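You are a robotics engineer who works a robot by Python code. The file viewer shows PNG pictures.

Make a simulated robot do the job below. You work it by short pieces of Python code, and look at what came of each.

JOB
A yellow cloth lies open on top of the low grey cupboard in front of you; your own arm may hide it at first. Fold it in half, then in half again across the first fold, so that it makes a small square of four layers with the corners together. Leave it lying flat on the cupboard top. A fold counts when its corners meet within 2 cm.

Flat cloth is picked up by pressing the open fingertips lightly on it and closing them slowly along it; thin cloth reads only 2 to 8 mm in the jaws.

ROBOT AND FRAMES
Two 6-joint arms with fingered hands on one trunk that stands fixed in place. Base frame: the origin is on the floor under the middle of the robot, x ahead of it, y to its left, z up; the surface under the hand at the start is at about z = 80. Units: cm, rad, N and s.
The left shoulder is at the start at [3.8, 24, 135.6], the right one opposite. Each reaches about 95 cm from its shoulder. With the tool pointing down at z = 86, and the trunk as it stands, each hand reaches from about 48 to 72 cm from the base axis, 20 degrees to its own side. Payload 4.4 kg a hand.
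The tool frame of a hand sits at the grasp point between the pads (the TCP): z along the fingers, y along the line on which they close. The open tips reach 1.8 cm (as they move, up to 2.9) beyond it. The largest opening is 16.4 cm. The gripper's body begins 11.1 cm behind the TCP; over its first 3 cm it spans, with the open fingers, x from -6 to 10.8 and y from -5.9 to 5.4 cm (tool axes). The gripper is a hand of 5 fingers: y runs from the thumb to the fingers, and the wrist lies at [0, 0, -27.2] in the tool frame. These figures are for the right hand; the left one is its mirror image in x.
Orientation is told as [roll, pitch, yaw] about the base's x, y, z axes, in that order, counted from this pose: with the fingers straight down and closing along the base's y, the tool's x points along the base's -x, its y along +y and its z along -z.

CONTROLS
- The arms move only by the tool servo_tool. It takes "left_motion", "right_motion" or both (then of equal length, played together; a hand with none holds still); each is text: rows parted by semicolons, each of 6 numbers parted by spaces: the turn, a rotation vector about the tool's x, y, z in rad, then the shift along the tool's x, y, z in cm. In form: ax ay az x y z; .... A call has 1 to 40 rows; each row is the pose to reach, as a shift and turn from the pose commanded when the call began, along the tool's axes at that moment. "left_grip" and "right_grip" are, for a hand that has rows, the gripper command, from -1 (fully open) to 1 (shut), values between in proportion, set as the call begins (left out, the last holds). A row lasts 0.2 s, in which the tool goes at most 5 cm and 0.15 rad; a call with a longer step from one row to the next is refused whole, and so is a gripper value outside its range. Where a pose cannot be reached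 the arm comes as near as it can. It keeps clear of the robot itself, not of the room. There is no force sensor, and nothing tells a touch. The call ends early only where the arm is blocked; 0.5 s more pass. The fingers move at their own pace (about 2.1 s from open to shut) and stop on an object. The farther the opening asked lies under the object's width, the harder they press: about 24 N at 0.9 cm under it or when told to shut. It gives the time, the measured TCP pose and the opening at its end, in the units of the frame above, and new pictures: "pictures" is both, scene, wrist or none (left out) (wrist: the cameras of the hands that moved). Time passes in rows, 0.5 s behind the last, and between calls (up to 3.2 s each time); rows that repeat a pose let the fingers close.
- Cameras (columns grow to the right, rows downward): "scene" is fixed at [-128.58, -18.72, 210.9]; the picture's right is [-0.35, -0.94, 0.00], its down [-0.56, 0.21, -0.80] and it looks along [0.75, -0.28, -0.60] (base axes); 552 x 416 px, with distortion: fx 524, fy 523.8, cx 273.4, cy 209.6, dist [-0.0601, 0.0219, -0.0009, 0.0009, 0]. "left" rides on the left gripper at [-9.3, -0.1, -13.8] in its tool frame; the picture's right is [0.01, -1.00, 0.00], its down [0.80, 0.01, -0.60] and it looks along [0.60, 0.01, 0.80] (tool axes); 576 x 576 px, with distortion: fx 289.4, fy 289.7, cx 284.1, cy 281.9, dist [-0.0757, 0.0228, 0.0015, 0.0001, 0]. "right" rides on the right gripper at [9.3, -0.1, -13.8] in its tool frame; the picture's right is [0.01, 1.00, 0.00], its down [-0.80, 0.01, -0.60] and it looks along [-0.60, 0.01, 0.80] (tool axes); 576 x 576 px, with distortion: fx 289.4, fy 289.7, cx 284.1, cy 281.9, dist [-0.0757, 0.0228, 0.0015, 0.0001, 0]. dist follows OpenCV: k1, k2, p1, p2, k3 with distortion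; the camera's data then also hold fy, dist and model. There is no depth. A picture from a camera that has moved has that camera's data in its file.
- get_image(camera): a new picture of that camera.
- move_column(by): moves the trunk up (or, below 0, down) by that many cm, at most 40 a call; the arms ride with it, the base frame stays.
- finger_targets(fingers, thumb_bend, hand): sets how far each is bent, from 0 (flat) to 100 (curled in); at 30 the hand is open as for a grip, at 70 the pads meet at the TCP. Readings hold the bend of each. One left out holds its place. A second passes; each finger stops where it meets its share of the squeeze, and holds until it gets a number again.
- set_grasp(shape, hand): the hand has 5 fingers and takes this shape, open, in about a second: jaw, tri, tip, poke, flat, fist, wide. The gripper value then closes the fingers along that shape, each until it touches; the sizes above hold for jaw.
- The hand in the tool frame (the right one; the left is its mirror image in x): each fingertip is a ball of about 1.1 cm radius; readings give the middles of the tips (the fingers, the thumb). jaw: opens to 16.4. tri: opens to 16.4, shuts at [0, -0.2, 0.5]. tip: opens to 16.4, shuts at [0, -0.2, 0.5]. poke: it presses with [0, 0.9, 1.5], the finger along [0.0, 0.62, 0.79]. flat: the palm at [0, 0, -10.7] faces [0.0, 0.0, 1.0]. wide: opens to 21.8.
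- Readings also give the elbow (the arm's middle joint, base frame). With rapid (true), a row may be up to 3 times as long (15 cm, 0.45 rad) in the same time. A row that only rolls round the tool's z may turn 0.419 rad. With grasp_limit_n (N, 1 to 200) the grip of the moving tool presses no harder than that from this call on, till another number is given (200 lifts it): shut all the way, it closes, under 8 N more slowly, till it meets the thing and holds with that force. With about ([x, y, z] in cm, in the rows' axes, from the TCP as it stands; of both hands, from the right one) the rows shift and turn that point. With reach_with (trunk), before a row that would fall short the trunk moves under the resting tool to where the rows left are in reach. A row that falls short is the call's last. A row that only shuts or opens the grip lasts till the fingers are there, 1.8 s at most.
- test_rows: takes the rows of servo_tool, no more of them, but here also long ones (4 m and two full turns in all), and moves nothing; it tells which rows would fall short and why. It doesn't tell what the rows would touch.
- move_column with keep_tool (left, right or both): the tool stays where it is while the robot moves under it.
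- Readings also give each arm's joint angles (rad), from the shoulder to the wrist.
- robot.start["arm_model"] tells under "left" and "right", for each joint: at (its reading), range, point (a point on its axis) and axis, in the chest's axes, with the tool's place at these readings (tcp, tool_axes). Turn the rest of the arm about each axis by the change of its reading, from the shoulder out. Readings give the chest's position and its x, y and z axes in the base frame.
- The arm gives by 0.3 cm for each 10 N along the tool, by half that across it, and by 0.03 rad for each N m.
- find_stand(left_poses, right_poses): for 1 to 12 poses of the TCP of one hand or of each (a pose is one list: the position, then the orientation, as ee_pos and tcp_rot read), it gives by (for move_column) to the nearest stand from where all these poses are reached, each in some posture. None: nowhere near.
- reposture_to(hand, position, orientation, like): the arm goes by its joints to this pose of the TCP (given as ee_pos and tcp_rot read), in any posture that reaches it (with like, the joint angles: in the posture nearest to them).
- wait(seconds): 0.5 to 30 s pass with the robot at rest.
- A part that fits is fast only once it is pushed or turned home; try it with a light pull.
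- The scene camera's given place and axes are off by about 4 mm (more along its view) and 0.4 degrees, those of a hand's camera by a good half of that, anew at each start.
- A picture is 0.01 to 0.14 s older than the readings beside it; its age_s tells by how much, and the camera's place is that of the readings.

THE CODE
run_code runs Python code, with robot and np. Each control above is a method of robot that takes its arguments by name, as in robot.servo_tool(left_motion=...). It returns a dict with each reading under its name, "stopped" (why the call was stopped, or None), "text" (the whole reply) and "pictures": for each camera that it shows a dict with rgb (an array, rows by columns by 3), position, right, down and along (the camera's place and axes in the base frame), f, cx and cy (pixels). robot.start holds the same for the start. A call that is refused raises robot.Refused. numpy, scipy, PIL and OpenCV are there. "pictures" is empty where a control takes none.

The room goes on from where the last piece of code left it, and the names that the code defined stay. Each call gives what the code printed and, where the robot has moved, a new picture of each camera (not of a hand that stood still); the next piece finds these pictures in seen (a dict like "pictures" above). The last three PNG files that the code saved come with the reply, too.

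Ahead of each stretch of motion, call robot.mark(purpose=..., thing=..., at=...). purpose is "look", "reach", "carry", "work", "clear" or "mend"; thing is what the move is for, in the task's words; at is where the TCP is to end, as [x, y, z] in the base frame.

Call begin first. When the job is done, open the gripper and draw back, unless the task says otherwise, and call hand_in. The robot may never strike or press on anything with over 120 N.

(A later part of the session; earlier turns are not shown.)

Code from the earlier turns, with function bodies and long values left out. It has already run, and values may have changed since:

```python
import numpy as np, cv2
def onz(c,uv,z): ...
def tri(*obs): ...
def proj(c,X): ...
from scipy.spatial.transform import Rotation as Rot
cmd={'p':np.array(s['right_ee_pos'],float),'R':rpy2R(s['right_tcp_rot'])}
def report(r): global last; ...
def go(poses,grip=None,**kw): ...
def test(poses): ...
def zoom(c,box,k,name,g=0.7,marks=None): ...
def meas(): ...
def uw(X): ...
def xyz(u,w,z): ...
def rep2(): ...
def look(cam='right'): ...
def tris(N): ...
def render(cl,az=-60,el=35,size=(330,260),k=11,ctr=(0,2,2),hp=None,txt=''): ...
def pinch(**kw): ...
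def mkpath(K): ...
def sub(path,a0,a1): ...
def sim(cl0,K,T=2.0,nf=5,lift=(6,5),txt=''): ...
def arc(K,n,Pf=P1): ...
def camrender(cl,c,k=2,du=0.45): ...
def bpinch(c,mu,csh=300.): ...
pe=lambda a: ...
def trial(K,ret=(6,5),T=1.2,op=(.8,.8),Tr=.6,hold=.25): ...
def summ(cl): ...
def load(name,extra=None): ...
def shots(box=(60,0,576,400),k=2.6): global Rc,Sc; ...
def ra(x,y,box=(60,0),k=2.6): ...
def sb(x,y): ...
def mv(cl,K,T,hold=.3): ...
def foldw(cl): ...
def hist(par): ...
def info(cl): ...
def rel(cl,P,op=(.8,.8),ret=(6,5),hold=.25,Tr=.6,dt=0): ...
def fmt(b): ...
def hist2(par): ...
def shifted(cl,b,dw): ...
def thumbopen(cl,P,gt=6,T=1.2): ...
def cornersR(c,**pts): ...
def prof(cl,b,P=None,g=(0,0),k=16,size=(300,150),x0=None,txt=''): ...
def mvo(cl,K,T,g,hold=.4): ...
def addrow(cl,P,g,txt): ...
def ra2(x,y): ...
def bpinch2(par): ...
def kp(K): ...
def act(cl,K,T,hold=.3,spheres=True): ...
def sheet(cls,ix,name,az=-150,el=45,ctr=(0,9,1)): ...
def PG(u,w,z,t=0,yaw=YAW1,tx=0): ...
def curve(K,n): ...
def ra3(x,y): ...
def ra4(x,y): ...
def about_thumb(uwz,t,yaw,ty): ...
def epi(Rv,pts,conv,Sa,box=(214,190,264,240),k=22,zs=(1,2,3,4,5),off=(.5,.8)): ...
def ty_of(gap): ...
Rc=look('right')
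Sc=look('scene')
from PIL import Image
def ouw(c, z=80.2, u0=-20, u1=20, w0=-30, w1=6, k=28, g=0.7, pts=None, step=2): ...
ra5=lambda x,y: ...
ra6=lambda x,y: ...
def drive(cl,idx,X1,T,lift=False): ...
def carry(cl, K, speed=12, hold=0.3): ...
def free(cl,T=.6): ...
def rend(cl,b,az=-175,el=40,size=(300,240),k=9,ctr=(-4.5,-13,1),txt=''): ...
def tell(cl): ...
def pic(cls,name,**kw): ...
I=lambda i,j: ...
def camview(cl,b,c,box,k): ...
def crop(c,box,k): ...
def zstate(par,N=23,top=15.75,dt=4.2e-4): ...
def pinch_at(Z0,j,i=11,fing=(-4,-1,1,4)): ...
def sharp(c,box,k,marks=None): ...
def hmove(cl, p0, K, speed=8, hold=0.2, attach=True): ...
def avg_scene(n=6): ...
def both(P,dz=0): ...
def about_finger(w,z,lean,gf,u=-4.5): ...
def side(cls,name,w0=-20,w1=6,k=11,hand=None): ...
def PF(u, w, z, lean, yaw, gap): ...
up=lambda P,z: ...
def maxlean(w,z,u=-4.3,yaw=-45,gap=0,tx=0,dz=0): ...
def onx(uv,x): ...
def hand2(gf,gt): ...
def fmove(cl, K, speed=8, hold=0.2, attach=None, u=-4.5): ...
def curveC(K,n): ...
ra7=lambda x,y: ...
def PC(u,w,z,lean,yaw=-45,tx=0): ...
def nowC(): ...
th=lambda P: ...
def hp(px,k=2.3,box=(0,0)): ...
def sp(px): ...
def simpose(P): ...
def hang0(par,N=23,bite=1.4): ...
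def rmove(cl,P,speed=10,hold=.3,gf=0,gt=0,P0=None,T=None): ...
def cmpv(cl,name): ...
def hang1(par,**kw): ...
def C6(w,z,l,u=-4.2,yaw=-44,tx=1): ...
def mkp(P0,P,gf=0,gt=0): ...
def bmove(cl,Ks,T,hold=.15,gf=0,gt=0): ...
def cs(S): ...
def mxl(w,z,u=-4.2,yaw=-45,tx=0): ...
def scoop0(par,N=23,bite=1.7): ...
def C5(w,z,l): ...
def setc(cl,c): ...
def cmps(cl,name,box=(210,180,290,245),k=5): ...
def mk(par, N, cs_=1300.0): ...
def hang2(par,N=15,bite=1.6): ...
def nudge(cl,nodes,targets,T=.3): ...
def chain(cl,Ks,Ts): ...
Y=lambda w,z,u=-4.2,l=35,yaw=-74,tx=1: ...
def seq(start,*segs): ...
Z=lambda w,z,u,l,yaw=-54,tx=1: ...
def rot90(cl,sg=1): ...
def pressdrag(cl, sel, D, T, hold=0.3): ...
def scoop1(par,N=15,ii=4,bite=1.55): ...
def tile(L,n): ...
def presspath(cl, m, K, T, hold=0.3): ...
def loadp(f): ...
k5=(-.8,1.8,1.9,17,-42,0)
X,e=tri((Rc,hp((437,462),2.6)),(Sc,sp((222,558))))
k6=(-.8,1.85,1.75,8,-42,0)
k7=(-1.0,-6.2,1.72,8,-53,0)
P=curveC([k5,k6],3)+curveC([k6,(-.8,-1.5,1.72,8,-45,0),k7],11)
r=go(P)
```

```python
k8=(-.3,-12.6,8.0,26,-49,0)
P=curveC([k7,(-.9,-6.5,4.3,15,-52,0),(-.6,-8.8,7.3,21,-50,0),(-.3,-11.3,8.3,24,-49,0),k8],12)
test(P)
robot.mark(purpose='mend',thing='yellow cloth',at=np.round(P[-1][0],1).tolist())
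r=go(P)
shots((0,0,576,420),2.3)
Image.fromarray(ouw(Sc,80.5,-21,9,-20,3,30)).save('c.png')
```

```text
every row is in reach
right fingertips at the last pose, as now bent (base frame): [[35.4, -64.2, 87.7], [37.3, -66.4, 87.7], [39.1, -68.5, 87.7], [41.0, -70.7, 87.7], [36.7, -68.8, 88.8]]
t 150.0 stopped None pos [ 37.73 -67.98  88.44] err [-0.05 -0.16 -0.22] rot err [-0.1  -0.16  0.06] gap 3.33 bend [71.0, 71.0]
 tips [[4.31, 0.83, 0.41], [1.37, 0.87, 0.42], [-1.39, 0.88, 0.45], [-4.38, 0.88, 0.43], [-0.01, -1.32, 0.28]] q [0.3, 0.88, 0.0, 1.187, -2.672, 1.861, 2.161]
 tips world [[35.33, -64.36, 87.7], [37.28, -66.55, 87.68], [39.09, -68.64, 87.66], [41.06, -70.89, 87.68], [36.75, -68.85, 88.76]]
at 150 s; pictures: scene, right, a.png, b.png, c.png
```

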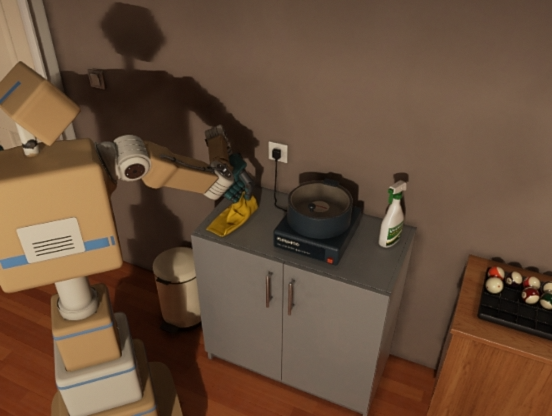

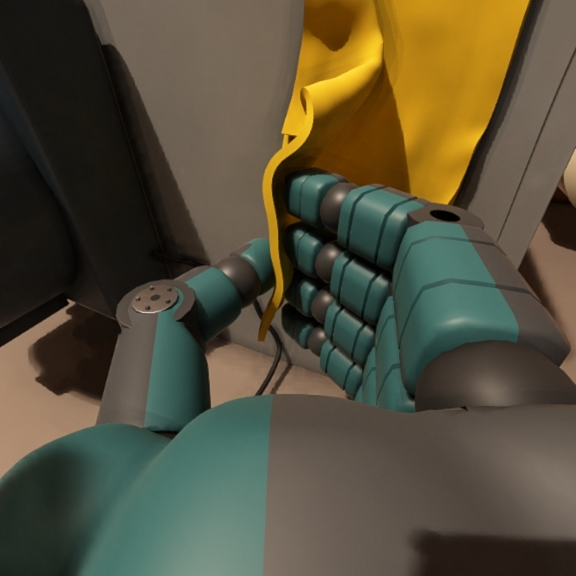

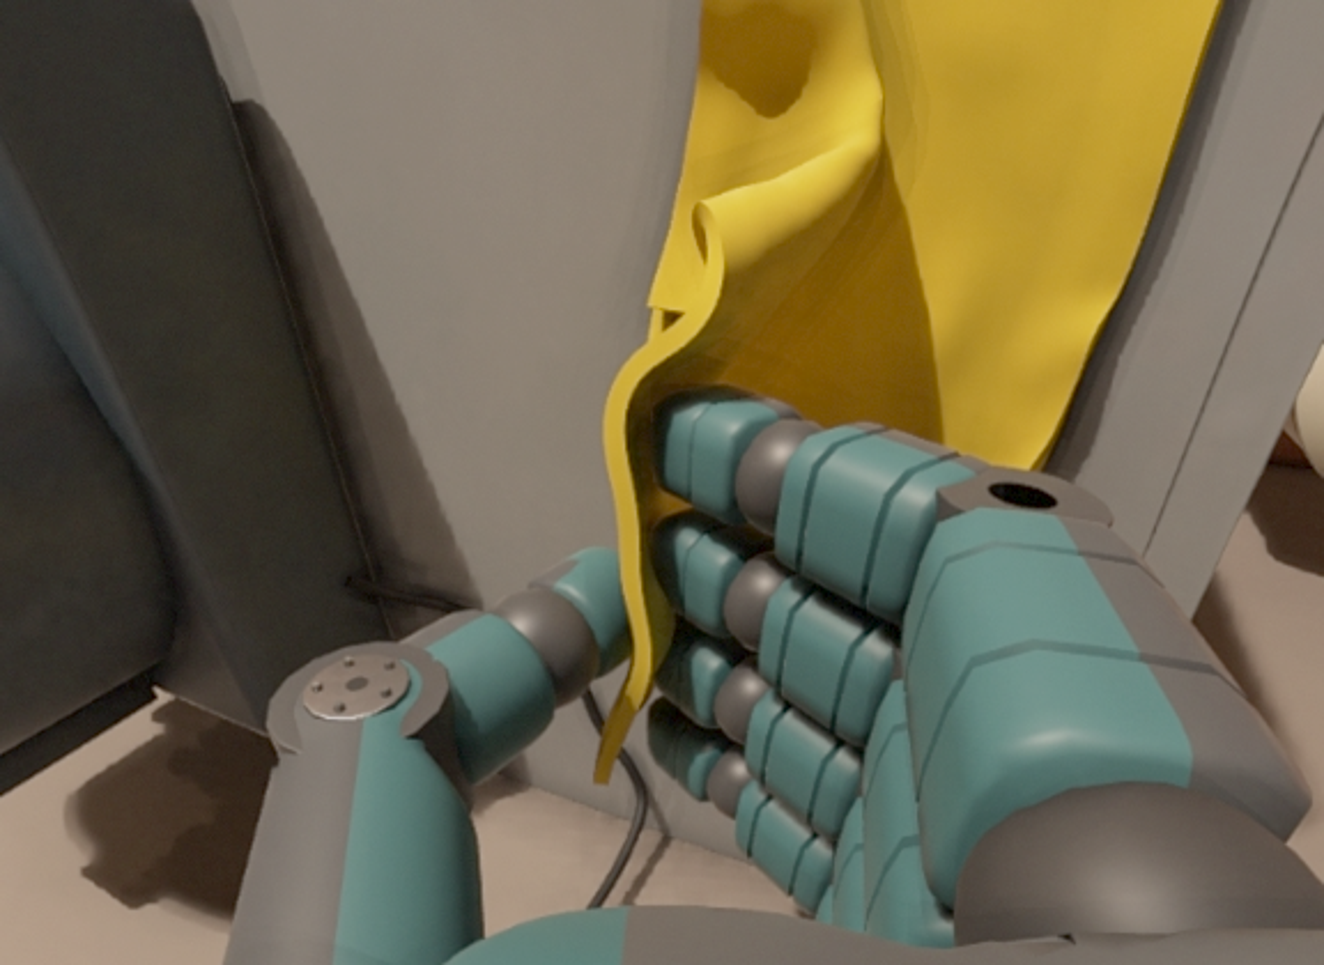

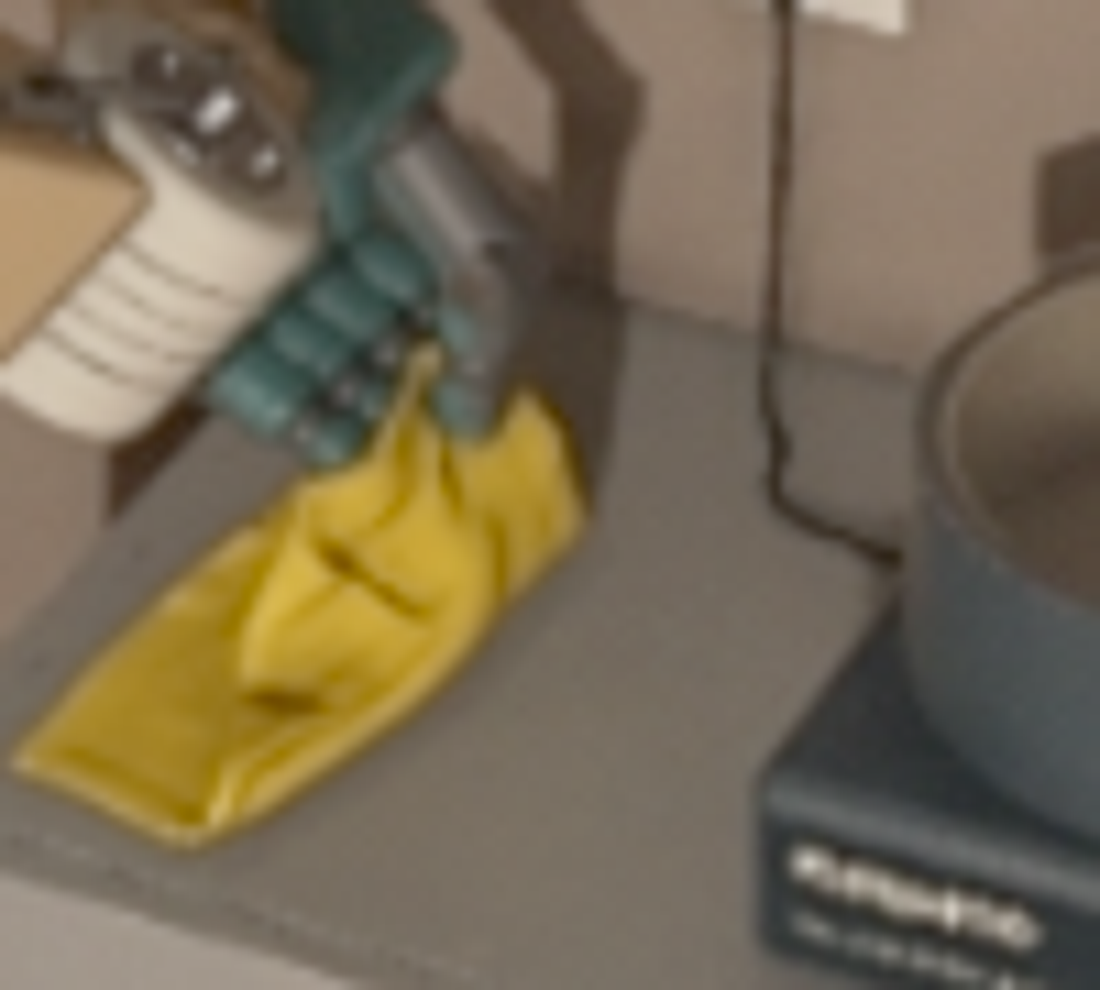

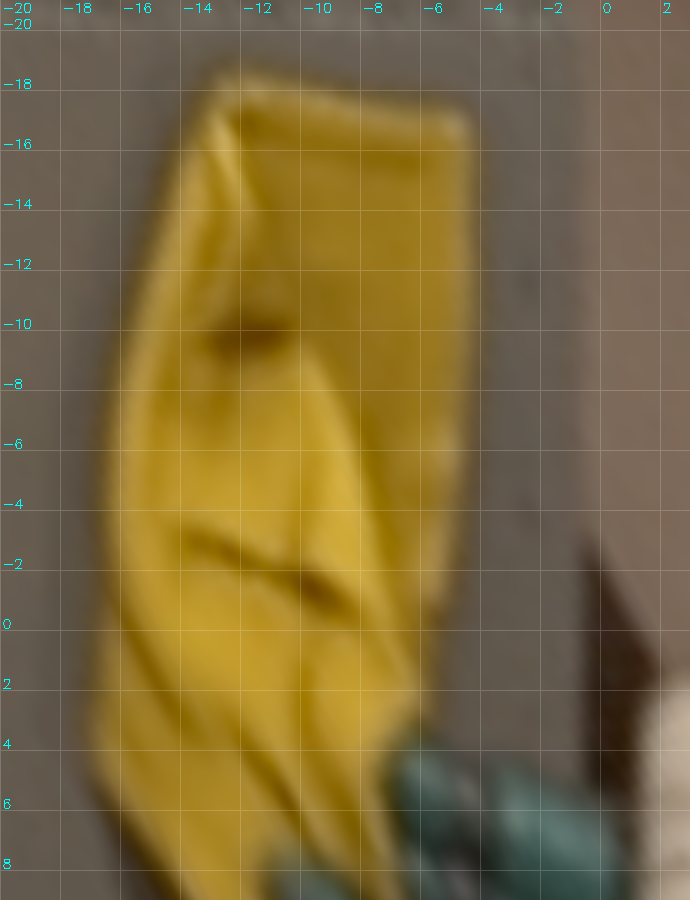

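```python
for px in [(1222,0),(1165,170),(1118,298),(1070,410),(1045,464),(700,5),(655,330)]:
    print(px,[np.round(uw(onz(Rc,hp(px),80+z))[:2],2).tolist() for z in (.35,.7,1.3)])
for px in [(14,765),(130,625),(255,522),(585,520),(505,605),(420,705),(200,848)]:
    print('S',px,[np.round(uw(onz(Sc,sp(px),80+z))[:2],2).tolist() for z in (.35,.7,1.3)])
Image.fromarray(ouw(Rc,80.4,-13,9,-20,2,40)).save('a.png')
zoom(Rc,(400,60,560,260),6,'b.png',.6)
```

```text
(1222, 0) [[-12.21, -4.12], [-12.16, -4.16], [-12.08, -4.24]]
(1165, 170) [[-9.53, -4.14], [-9.53, -4.18], [-9.53, -4.26]]
(1118, 298) [[-6.97, -4.32], [-7.01, -4.36], [-7.08, -4.43]]
(1070, 410) [[-4.24, -4.69], [-4.33, -4.72], [-4.48, -4.77]]
(1045, 464) [[-2.73, -4.93], [-2.84, -4.96], [-3.04, -5.01]]
(700, 5) [[-13.48, -15.16], [-13.41, -15.01], [-13.29, -14.76]]
(655, 330) [[-5.72, -16.85], [-5.78, -16.68], [-5.89, -16.38]]
S (14, 765) [[-16.52, -4.01], [-16.89, -4.26], [-17.51, -4.68]]
S (130, 625) [[-7.51, -3.71], [-7.9, -3.96], [-8.57, -4.38]]
S (255, 522) [[0.12, -4.85], [-0.29, -5.09], [-0.99, -5.51]]
S (585, 520) [[5.47, -16.25], [5.04, -16.47], [4.32, -16.83]]
S (505, 605) [[-0.6, -15.88], [-1.0, -16.09], [-1.7, -16.46]]
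S (420, 705) [[-7.3, -15.75], [-7.69, -15.97], [-8.35, -16.34]]
S (200, 848) [[-17.84, -12.41], [-18.2, -12.63], [-18.82, -13.02]]
at 150 s; pictures: a.png, b.png
```

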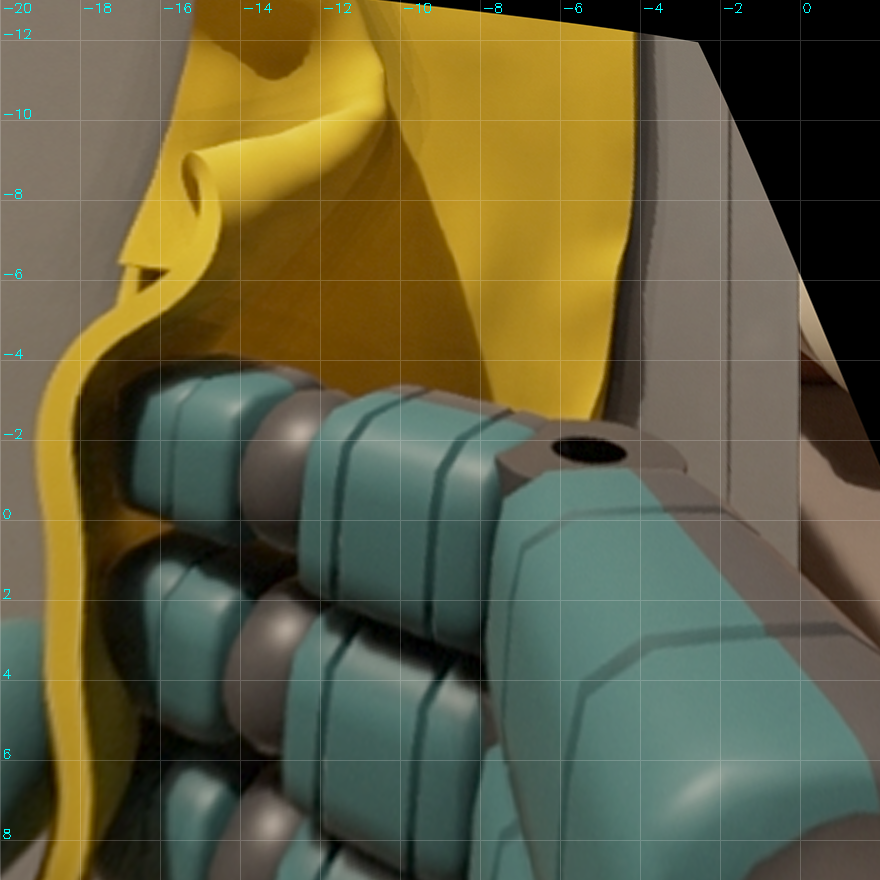

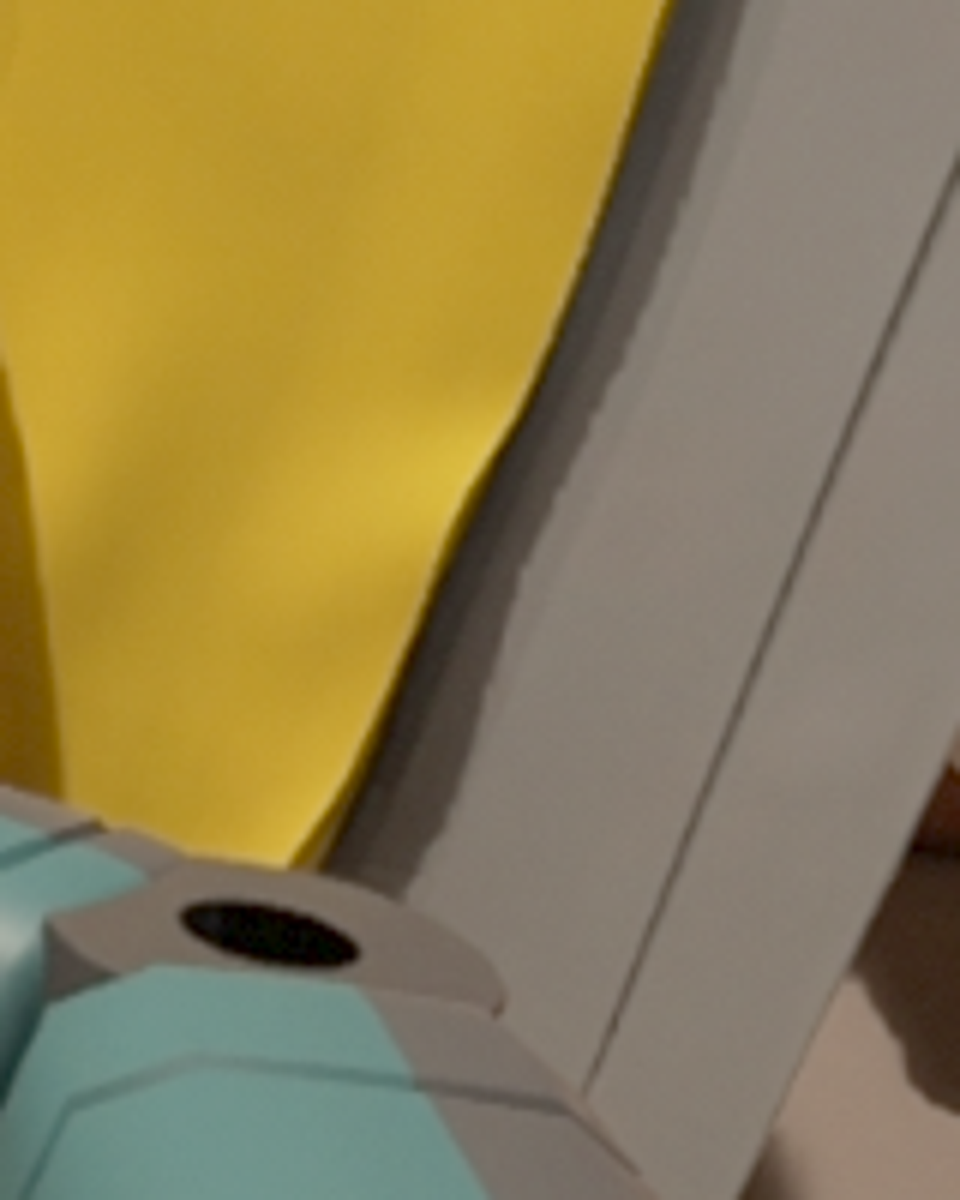

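```python
k9=(-.45,-8.25,2.45,24,-50,0)
P=curveC([k8,(-.4,-9.9,6.5,25,-50,0),(-.45,-8.4,3.9,24,-50,0),k9],11)
test(P)
robot.mark(purpose='work',thing='yellow cloth',at=np.round(P[-1][0],1).tolist())
r=go(P)
shots((0,0,576,420),2.3)
Image.fromarray(ouw(Sc,80.7,-21,9,-20,3,30)).save('c.png')
```

```text
every row is in reach
right fingertips at the last pose, as now bent (base frame): [[38.4, -61.0, 82.1], [40.3, -63.2, 82.1], [42.1, -65.4, 82.2], [44.0, -67.6, 82.2], [39.6, -65.6, 83.2]]
t 152.8 stopped None pos [ 40.87 -64.8   82.77] err [ 0.14 -0.16 -0.32] rot err [ 0.29 -0.28  0.21] gap 3.33 bend [71.0, 71.0]
 tips [[4.31, 0.83, 0.41], [1.37, 0.87, 0.42], [-1.39, 0.88, 0.45], [-4.38, 0.88, 0.43], [-0.01, -1.32, 0.28]] q [0.379, 0.747, 0.0, 1.026, -2.782, 1.754, 2.173]
 tips world [[38.56, -61.12, 82.03], [40.47, -63.35, 82.02], [42.24, -65.47, 82.01], [44.16, -67.76, 82.04], [39.86, -65.65, 83.06]]
at 153 s; pictures: scene, right, a.png, b.png, c.png
```

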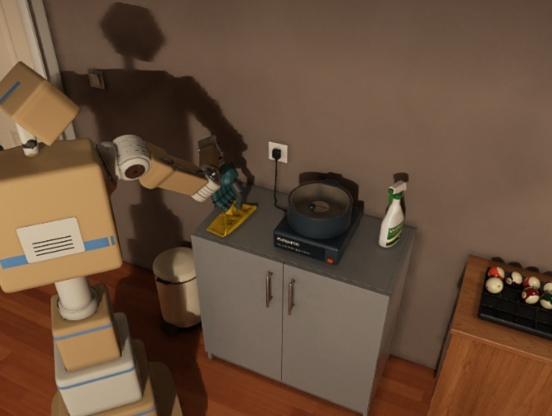

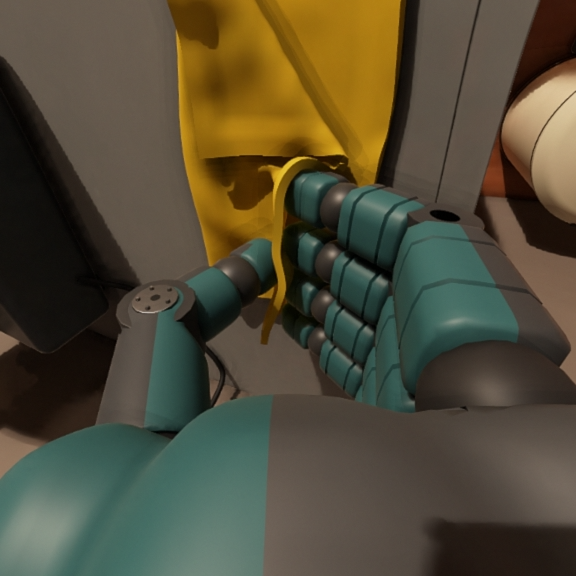

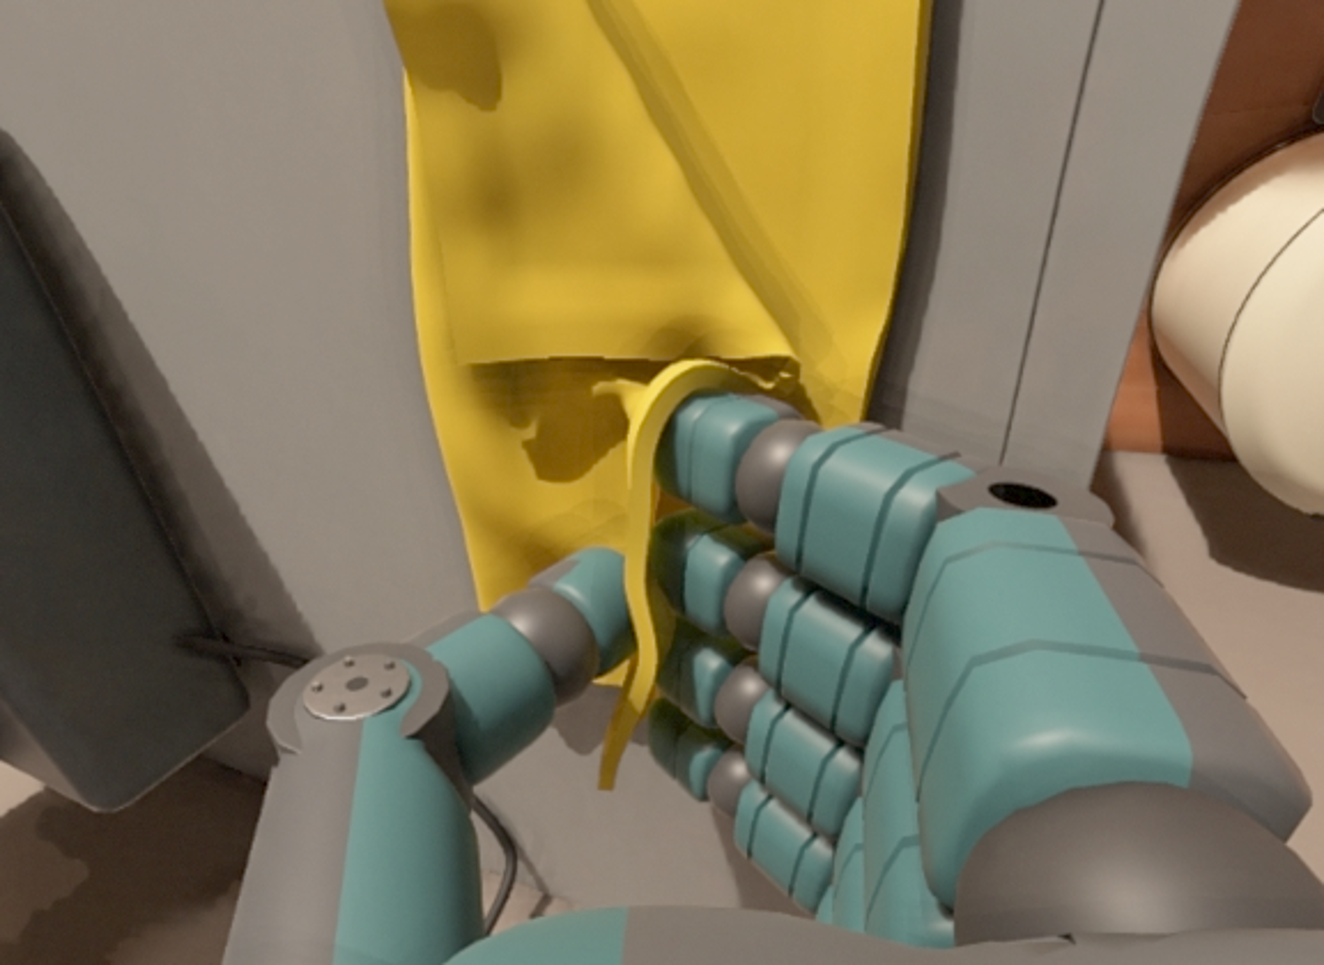

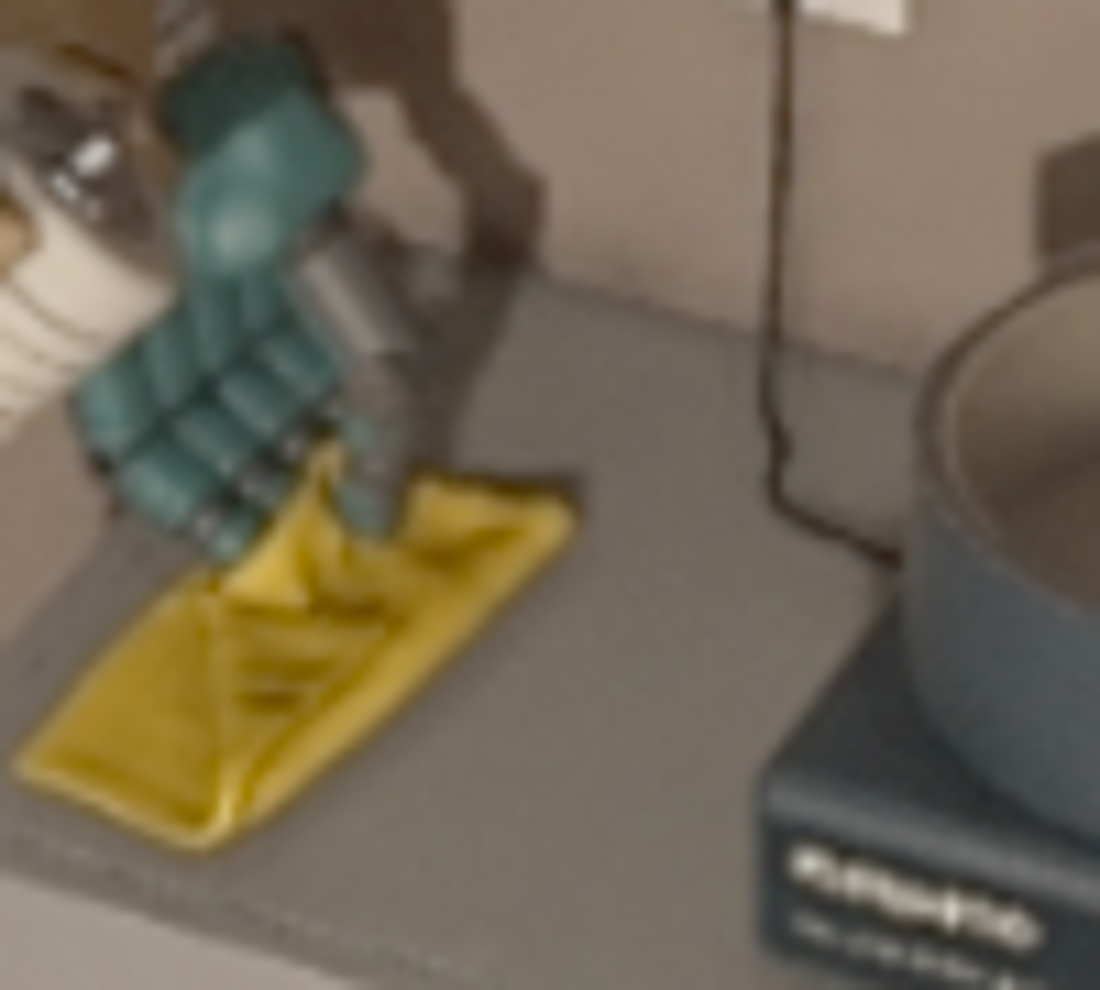

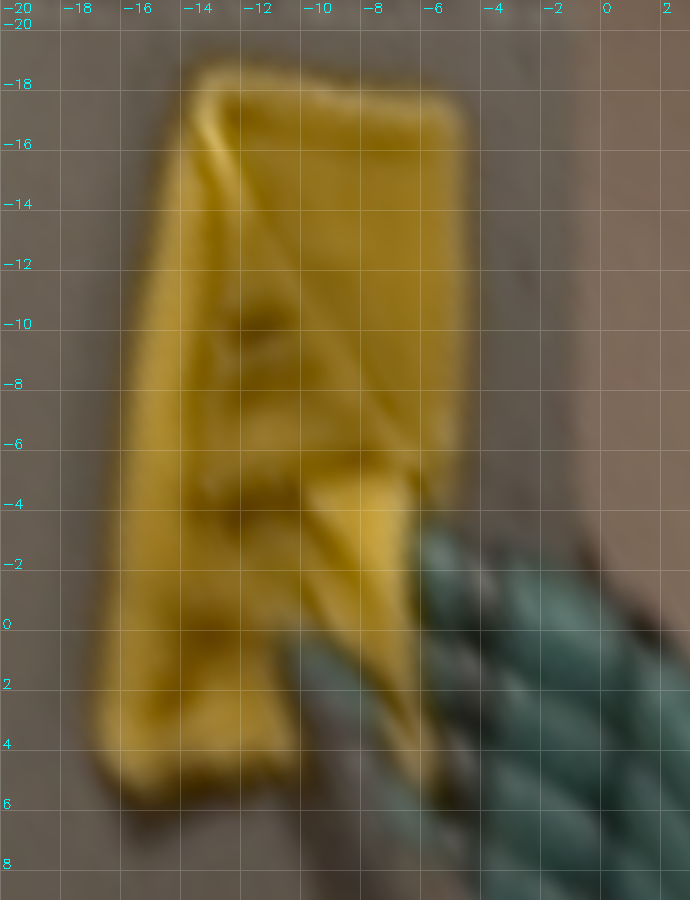

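```python
K=[k9,(-.1,-5.9,2.7,16,-50,0),(.3,-3.5,2.75,6,-49,0),(.7,-1.9,3.3,0,-47,0),(1.2,-1.2,6.5,2,-42,0),(1.5,-1.5,9,5,-35,0)]
P=curveC(K,15)
robot.mark(purpose='clear',thing='yellow cloth',at=np.round(P[-1][0],1).tolist())
r=robot.finger_targets(thumb_bend=58,hand='right');report(r)
r=go(P)
shots((0,0,450,420),2.6)
Image.fromarray(ouw(Rc,80.6,-13,9,-20,0,44)).save('c.png')
```

```text
t 155.0 stopped None pos [ 40.85 -64.82  82.79] err [ 0.12 -0.18 -0.3 ] rot err [ 0.29 -0.28  0.21] gap 4.49 bend [72.0, 60.0]
 tips [[4.25, 0.71, 0.45], [1.4, 0.74, 0.37], [-1.42, 0.69, 0.44], [-4.25, 0.6, 0.41], [-0.02, -3.53, 0.44]] q [0.379, 0.747, 0.0, 1.028, -2.782, 1.754, 2.173]
 tips world [[38.48, -61.27, 82.06], [40.35, -63.41, 82.14], [42.11, -65.62, 82.11], [43.87, -67.84, 82.19], [38.25, -67.01, 83.84]]
t 158.5 stopped None pos [ 46.84 -61.61  89.32] err [-0.02 -0.13 -0.14] rot err [-0.13 -0.62  0.12] gap 4.9 bend [72.0, 57.0]
 tips [[4.25, 0.71, 0.45], [1.4, 0.74, 0.37], [-1.42, 0.69, 0.44], [-4.25, 0.6, 0.41], [-0.02, -4.02, 0.33]] q [0.342, 0.906, 0.0, 1.218, -2.361, 1.691, 1.998]
 tips world [[43.75, -58.62, 88.76], [46.1, -60.23, 88.87], [48.38, -61.9, 88.84], [50.65, -63.59, 88.91], [44.54, -64.92, 89.33]]
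at 158 s; pictures: scene, right, a.png, b.png, c.png
```

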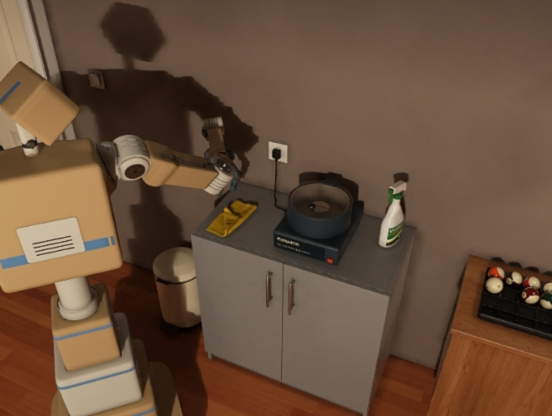

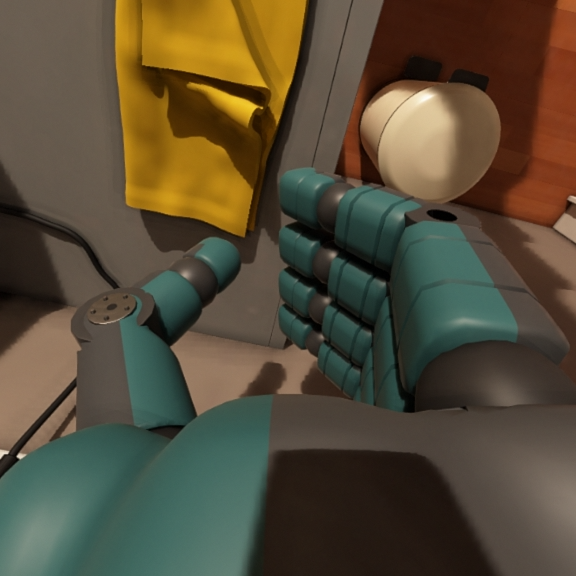

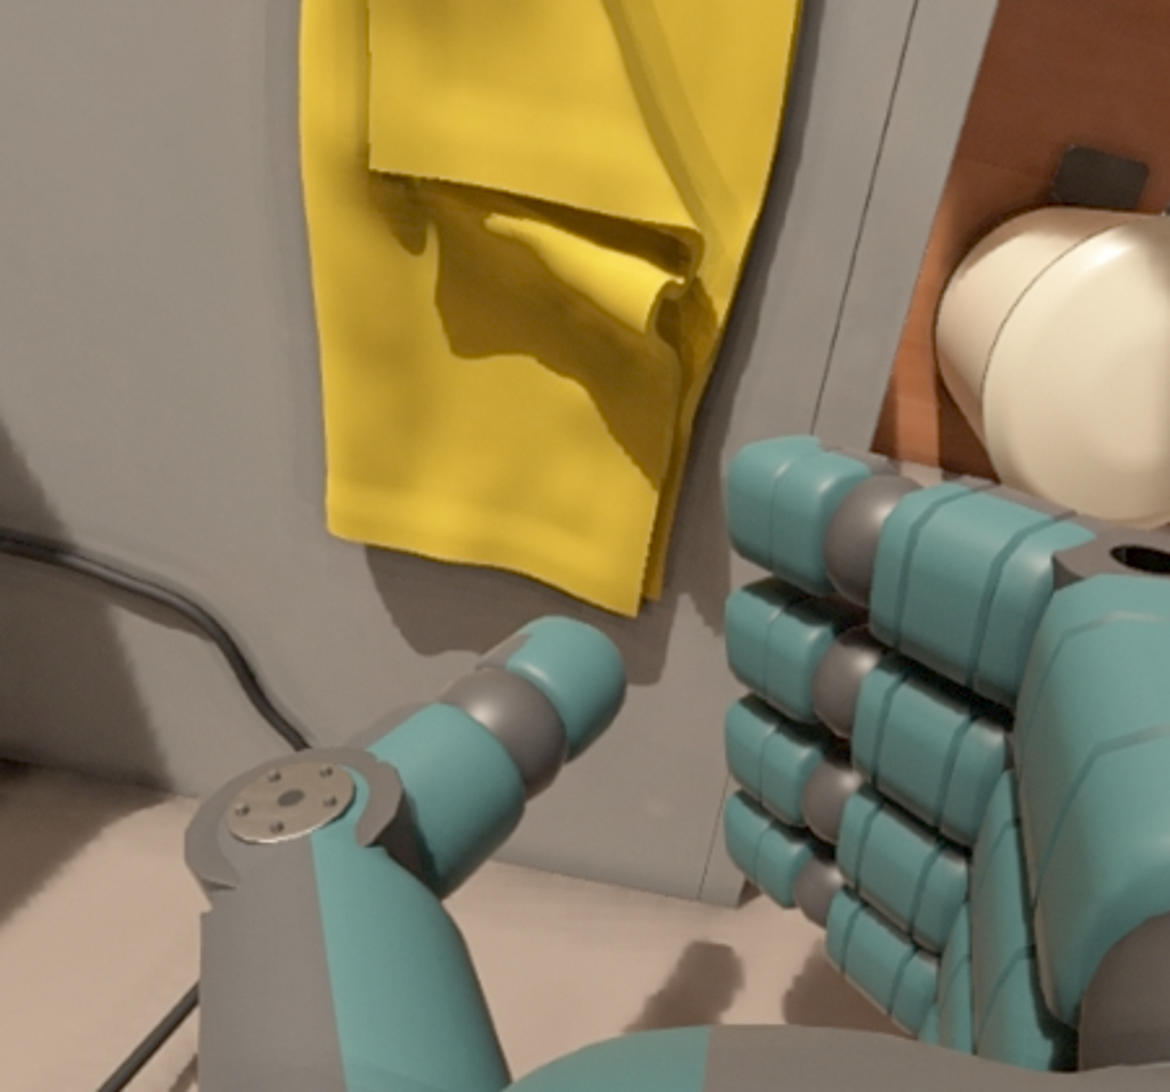

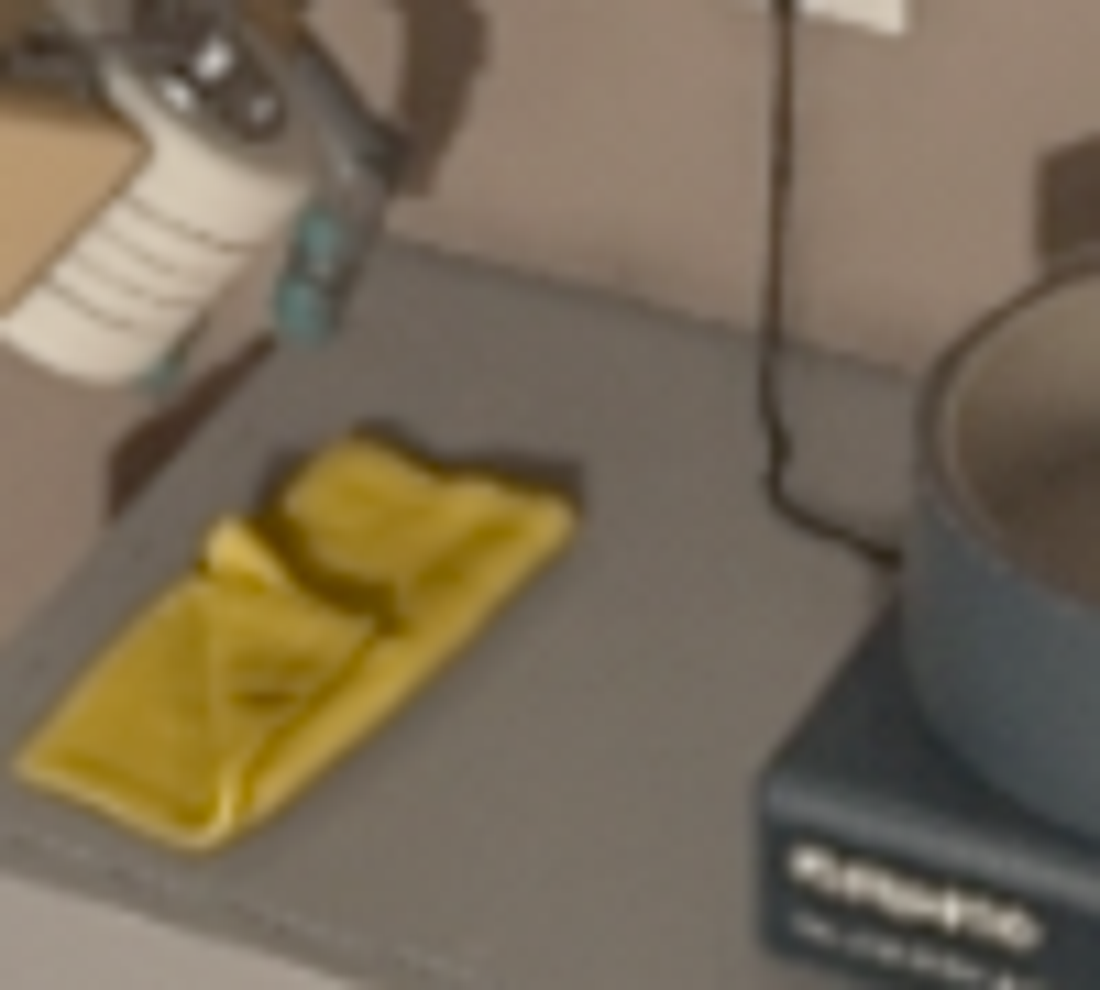

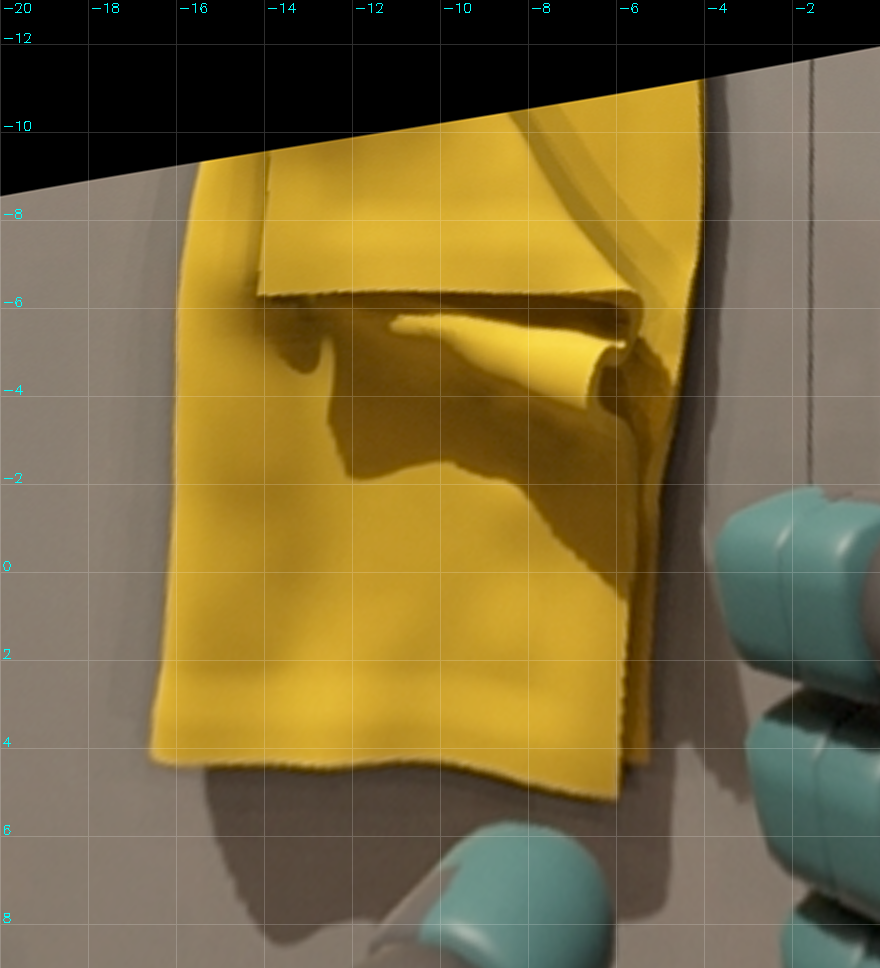

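```python
m0=(1.5,-1.5,9,5,-35,0);m1=(1.6,-11.0,1.8,15,40,0);m2=(-1.5,-2.5,1.8,15,-45,0)
P1=curveC([m0,(1.6,-7,8,10,5,0),(1.6,-10.7,4.4,15,36,0),m1],17)
P2=curveC([m1,(1.0,-6.3,1.8,15,25,0),(0,-5.0,1.8,15,0,0),(-1,-3.6,1.8,15,-25,0),m2],17)
test(P1+P2)
robot.mark(purpose='reach',thing='yellow cloth',at=np.round(P1[-1][0],1).tolist())
r=go(P1)
shots((0,0,576,420),2.3)
```

```text
every row is in reach
right fingertips at the last pose, as now bent (base frame): [[41.3, -56.6, 81.5], [43.4, -58.6, 81.6], [45.4, -60.6, 81.6], [47.4, -62.7, 81.6], [41.2, -62.8, 82.9]]
t 162.3 stopped None pos [ 41.07 -68.12  82.33] err [ 0.13  0.05 -0.03] rot err [ 0.35 -0.27 -0.33] gap 4.83 bend [72.0, 57.0]
 tips [[4.35, 0.64, 0.33], [1.43, 0.55, 0.33], [-1.38, 0.59, 0.31], [-4.31, 0.62, 0.31], [-0.02, -4.02, 0.33]] q [-0.017, 0.988, 0.0, 1.346, -2.314, 1.211, 0.717]
 tips world [[37.41, -70.53, 81.83], [39.69, -68.71, 81.86], [41.81, -66.85, 81.88], [44.02, -64.93, 81.88], [43.65, -71.13, 83.08]]
at 162 s; pictures: scene, right, a.png, b.png
```

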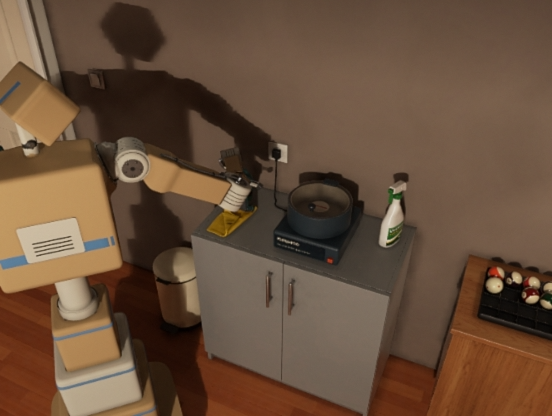

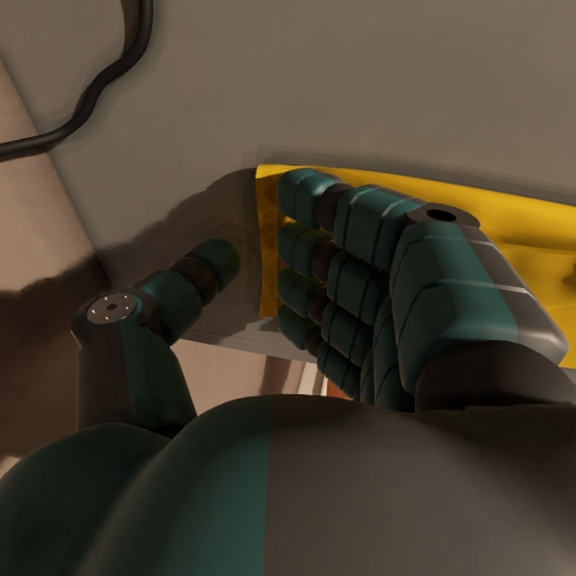

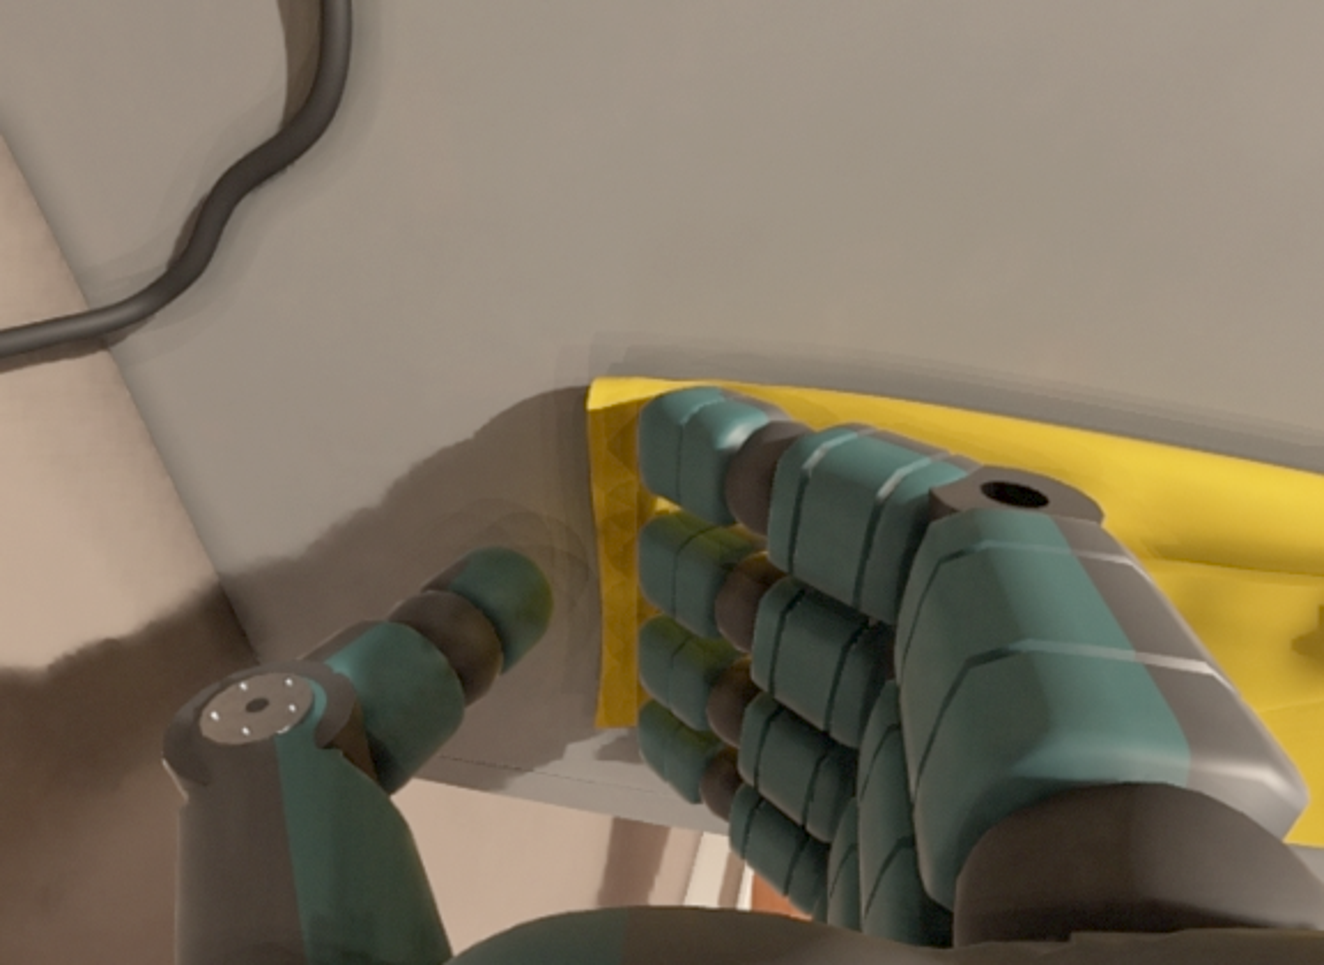

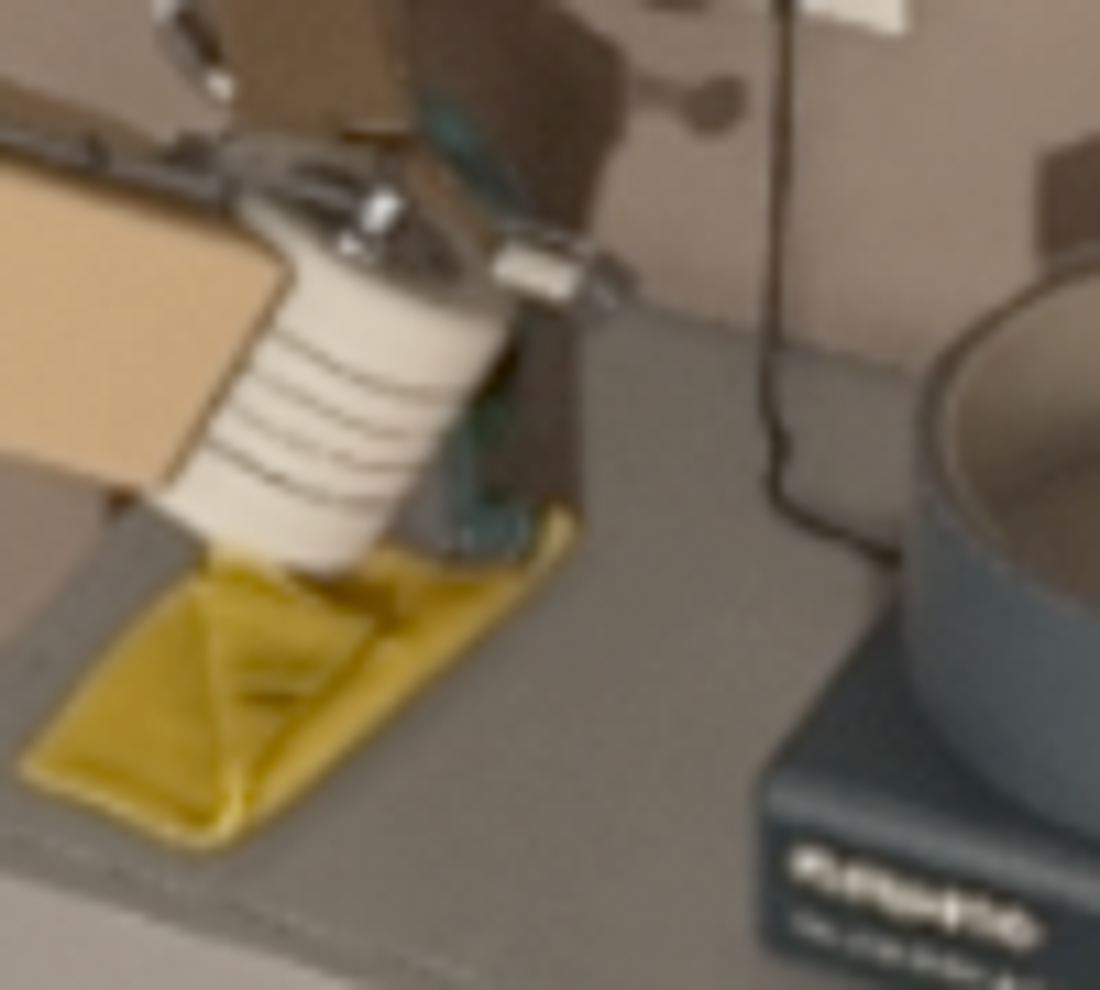

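```python
robot.mark(purpose='mend',thing='yellow cloth',at=np.round(P2[-1][0],1).tolist())
r=go(P2)
shots((0,0,576,420),2.3)
Lc_=look('left')['pictures']['left'];print(proj(Lc_,[xyz(-6,.5,-2),xyz(4,.5,-2),xyz(-6,.5,-15)]))
Image.fromarray(sharp(Sc,(180,180,250,250),14)).save('b.png')
```

```text
Traceback (most recent call last):
  File "code184", line 2, in <module>
    r=go(P2)
  File "code8", line 29, in go
    r=robot.servo_tool(**a)
Refused: row 9 steps farther than a row can; nothing moved
at 162 s; pictures: scene
```

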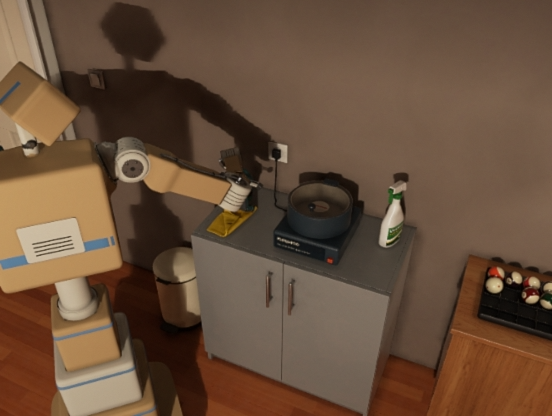

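```python
print(np.round(nowC(),2))
P2=curveC([m1,(1.0,-6.3,1.8,15,25,0),(0,-5.0,1.8,15,0,0),(-1,-3.6,1.8,15,-25,0),m2],20)
def steps(P):
    Q=[(cmd['p'],cmd['R'])]+P
    return round(max(np.linalg.norm(a[0]-b[0]) for a,b in zip(Q,Q[1:])),2),round(max(Rot.from_matrix(a[1].T@b[1]).magnitude() for a,b in zip(Q,Q[1:])),3)
print(steps(P2))
robot.mark(purpose='mend',thing='yellow cloth',at=np.round(P2[-1][0],1).tolist())
r=go(P2)
shots((0,0,576,420),2.3)
Lc_=look('left')['pictures']['left'];print(proj(Lc_,[xyz(-6,.5,-2),xyz(4,.5,-2),xyz(-6,.5,-15)]))
Image.fromarray(sharp(Sc,(180,180,250,250),14)).save('b.png')
```

```text
[  1.6 -11.    1.8]
(np.float64(0.69), 0.13)
t 166.8 stopped None pos [ 43.95 -59.96  82.24] err [-0.06 -0.03 -0.12] rot err [ 0.3  -0.41 -0.21] gap 4.77 bend [72.0, 57.0]
 tips [[4.35, 0.64, 0.33], [1.43, 0.55, 0.33], [-1.38, 0.59, 0.31], [-4.31, 0.62, 0.31], [-0.02, -4.02, 0.33]] q [0.342, 0.73, 0.0, 1.148, -2.667, 1.712, 2.159]
 tips world [[41.23, -56.53, 81.73], [43.25, -58.64, 81.77], [45.28, -60.59, 81.79], [47.38, -62.63, 81.8], [41.17, -62.79, 82.98]]
[[784.56 309.89]
 [969.17 271.66]
 [672.39 264.84]]
at 167 s; pictures: scene, right, a.png, b.png
```

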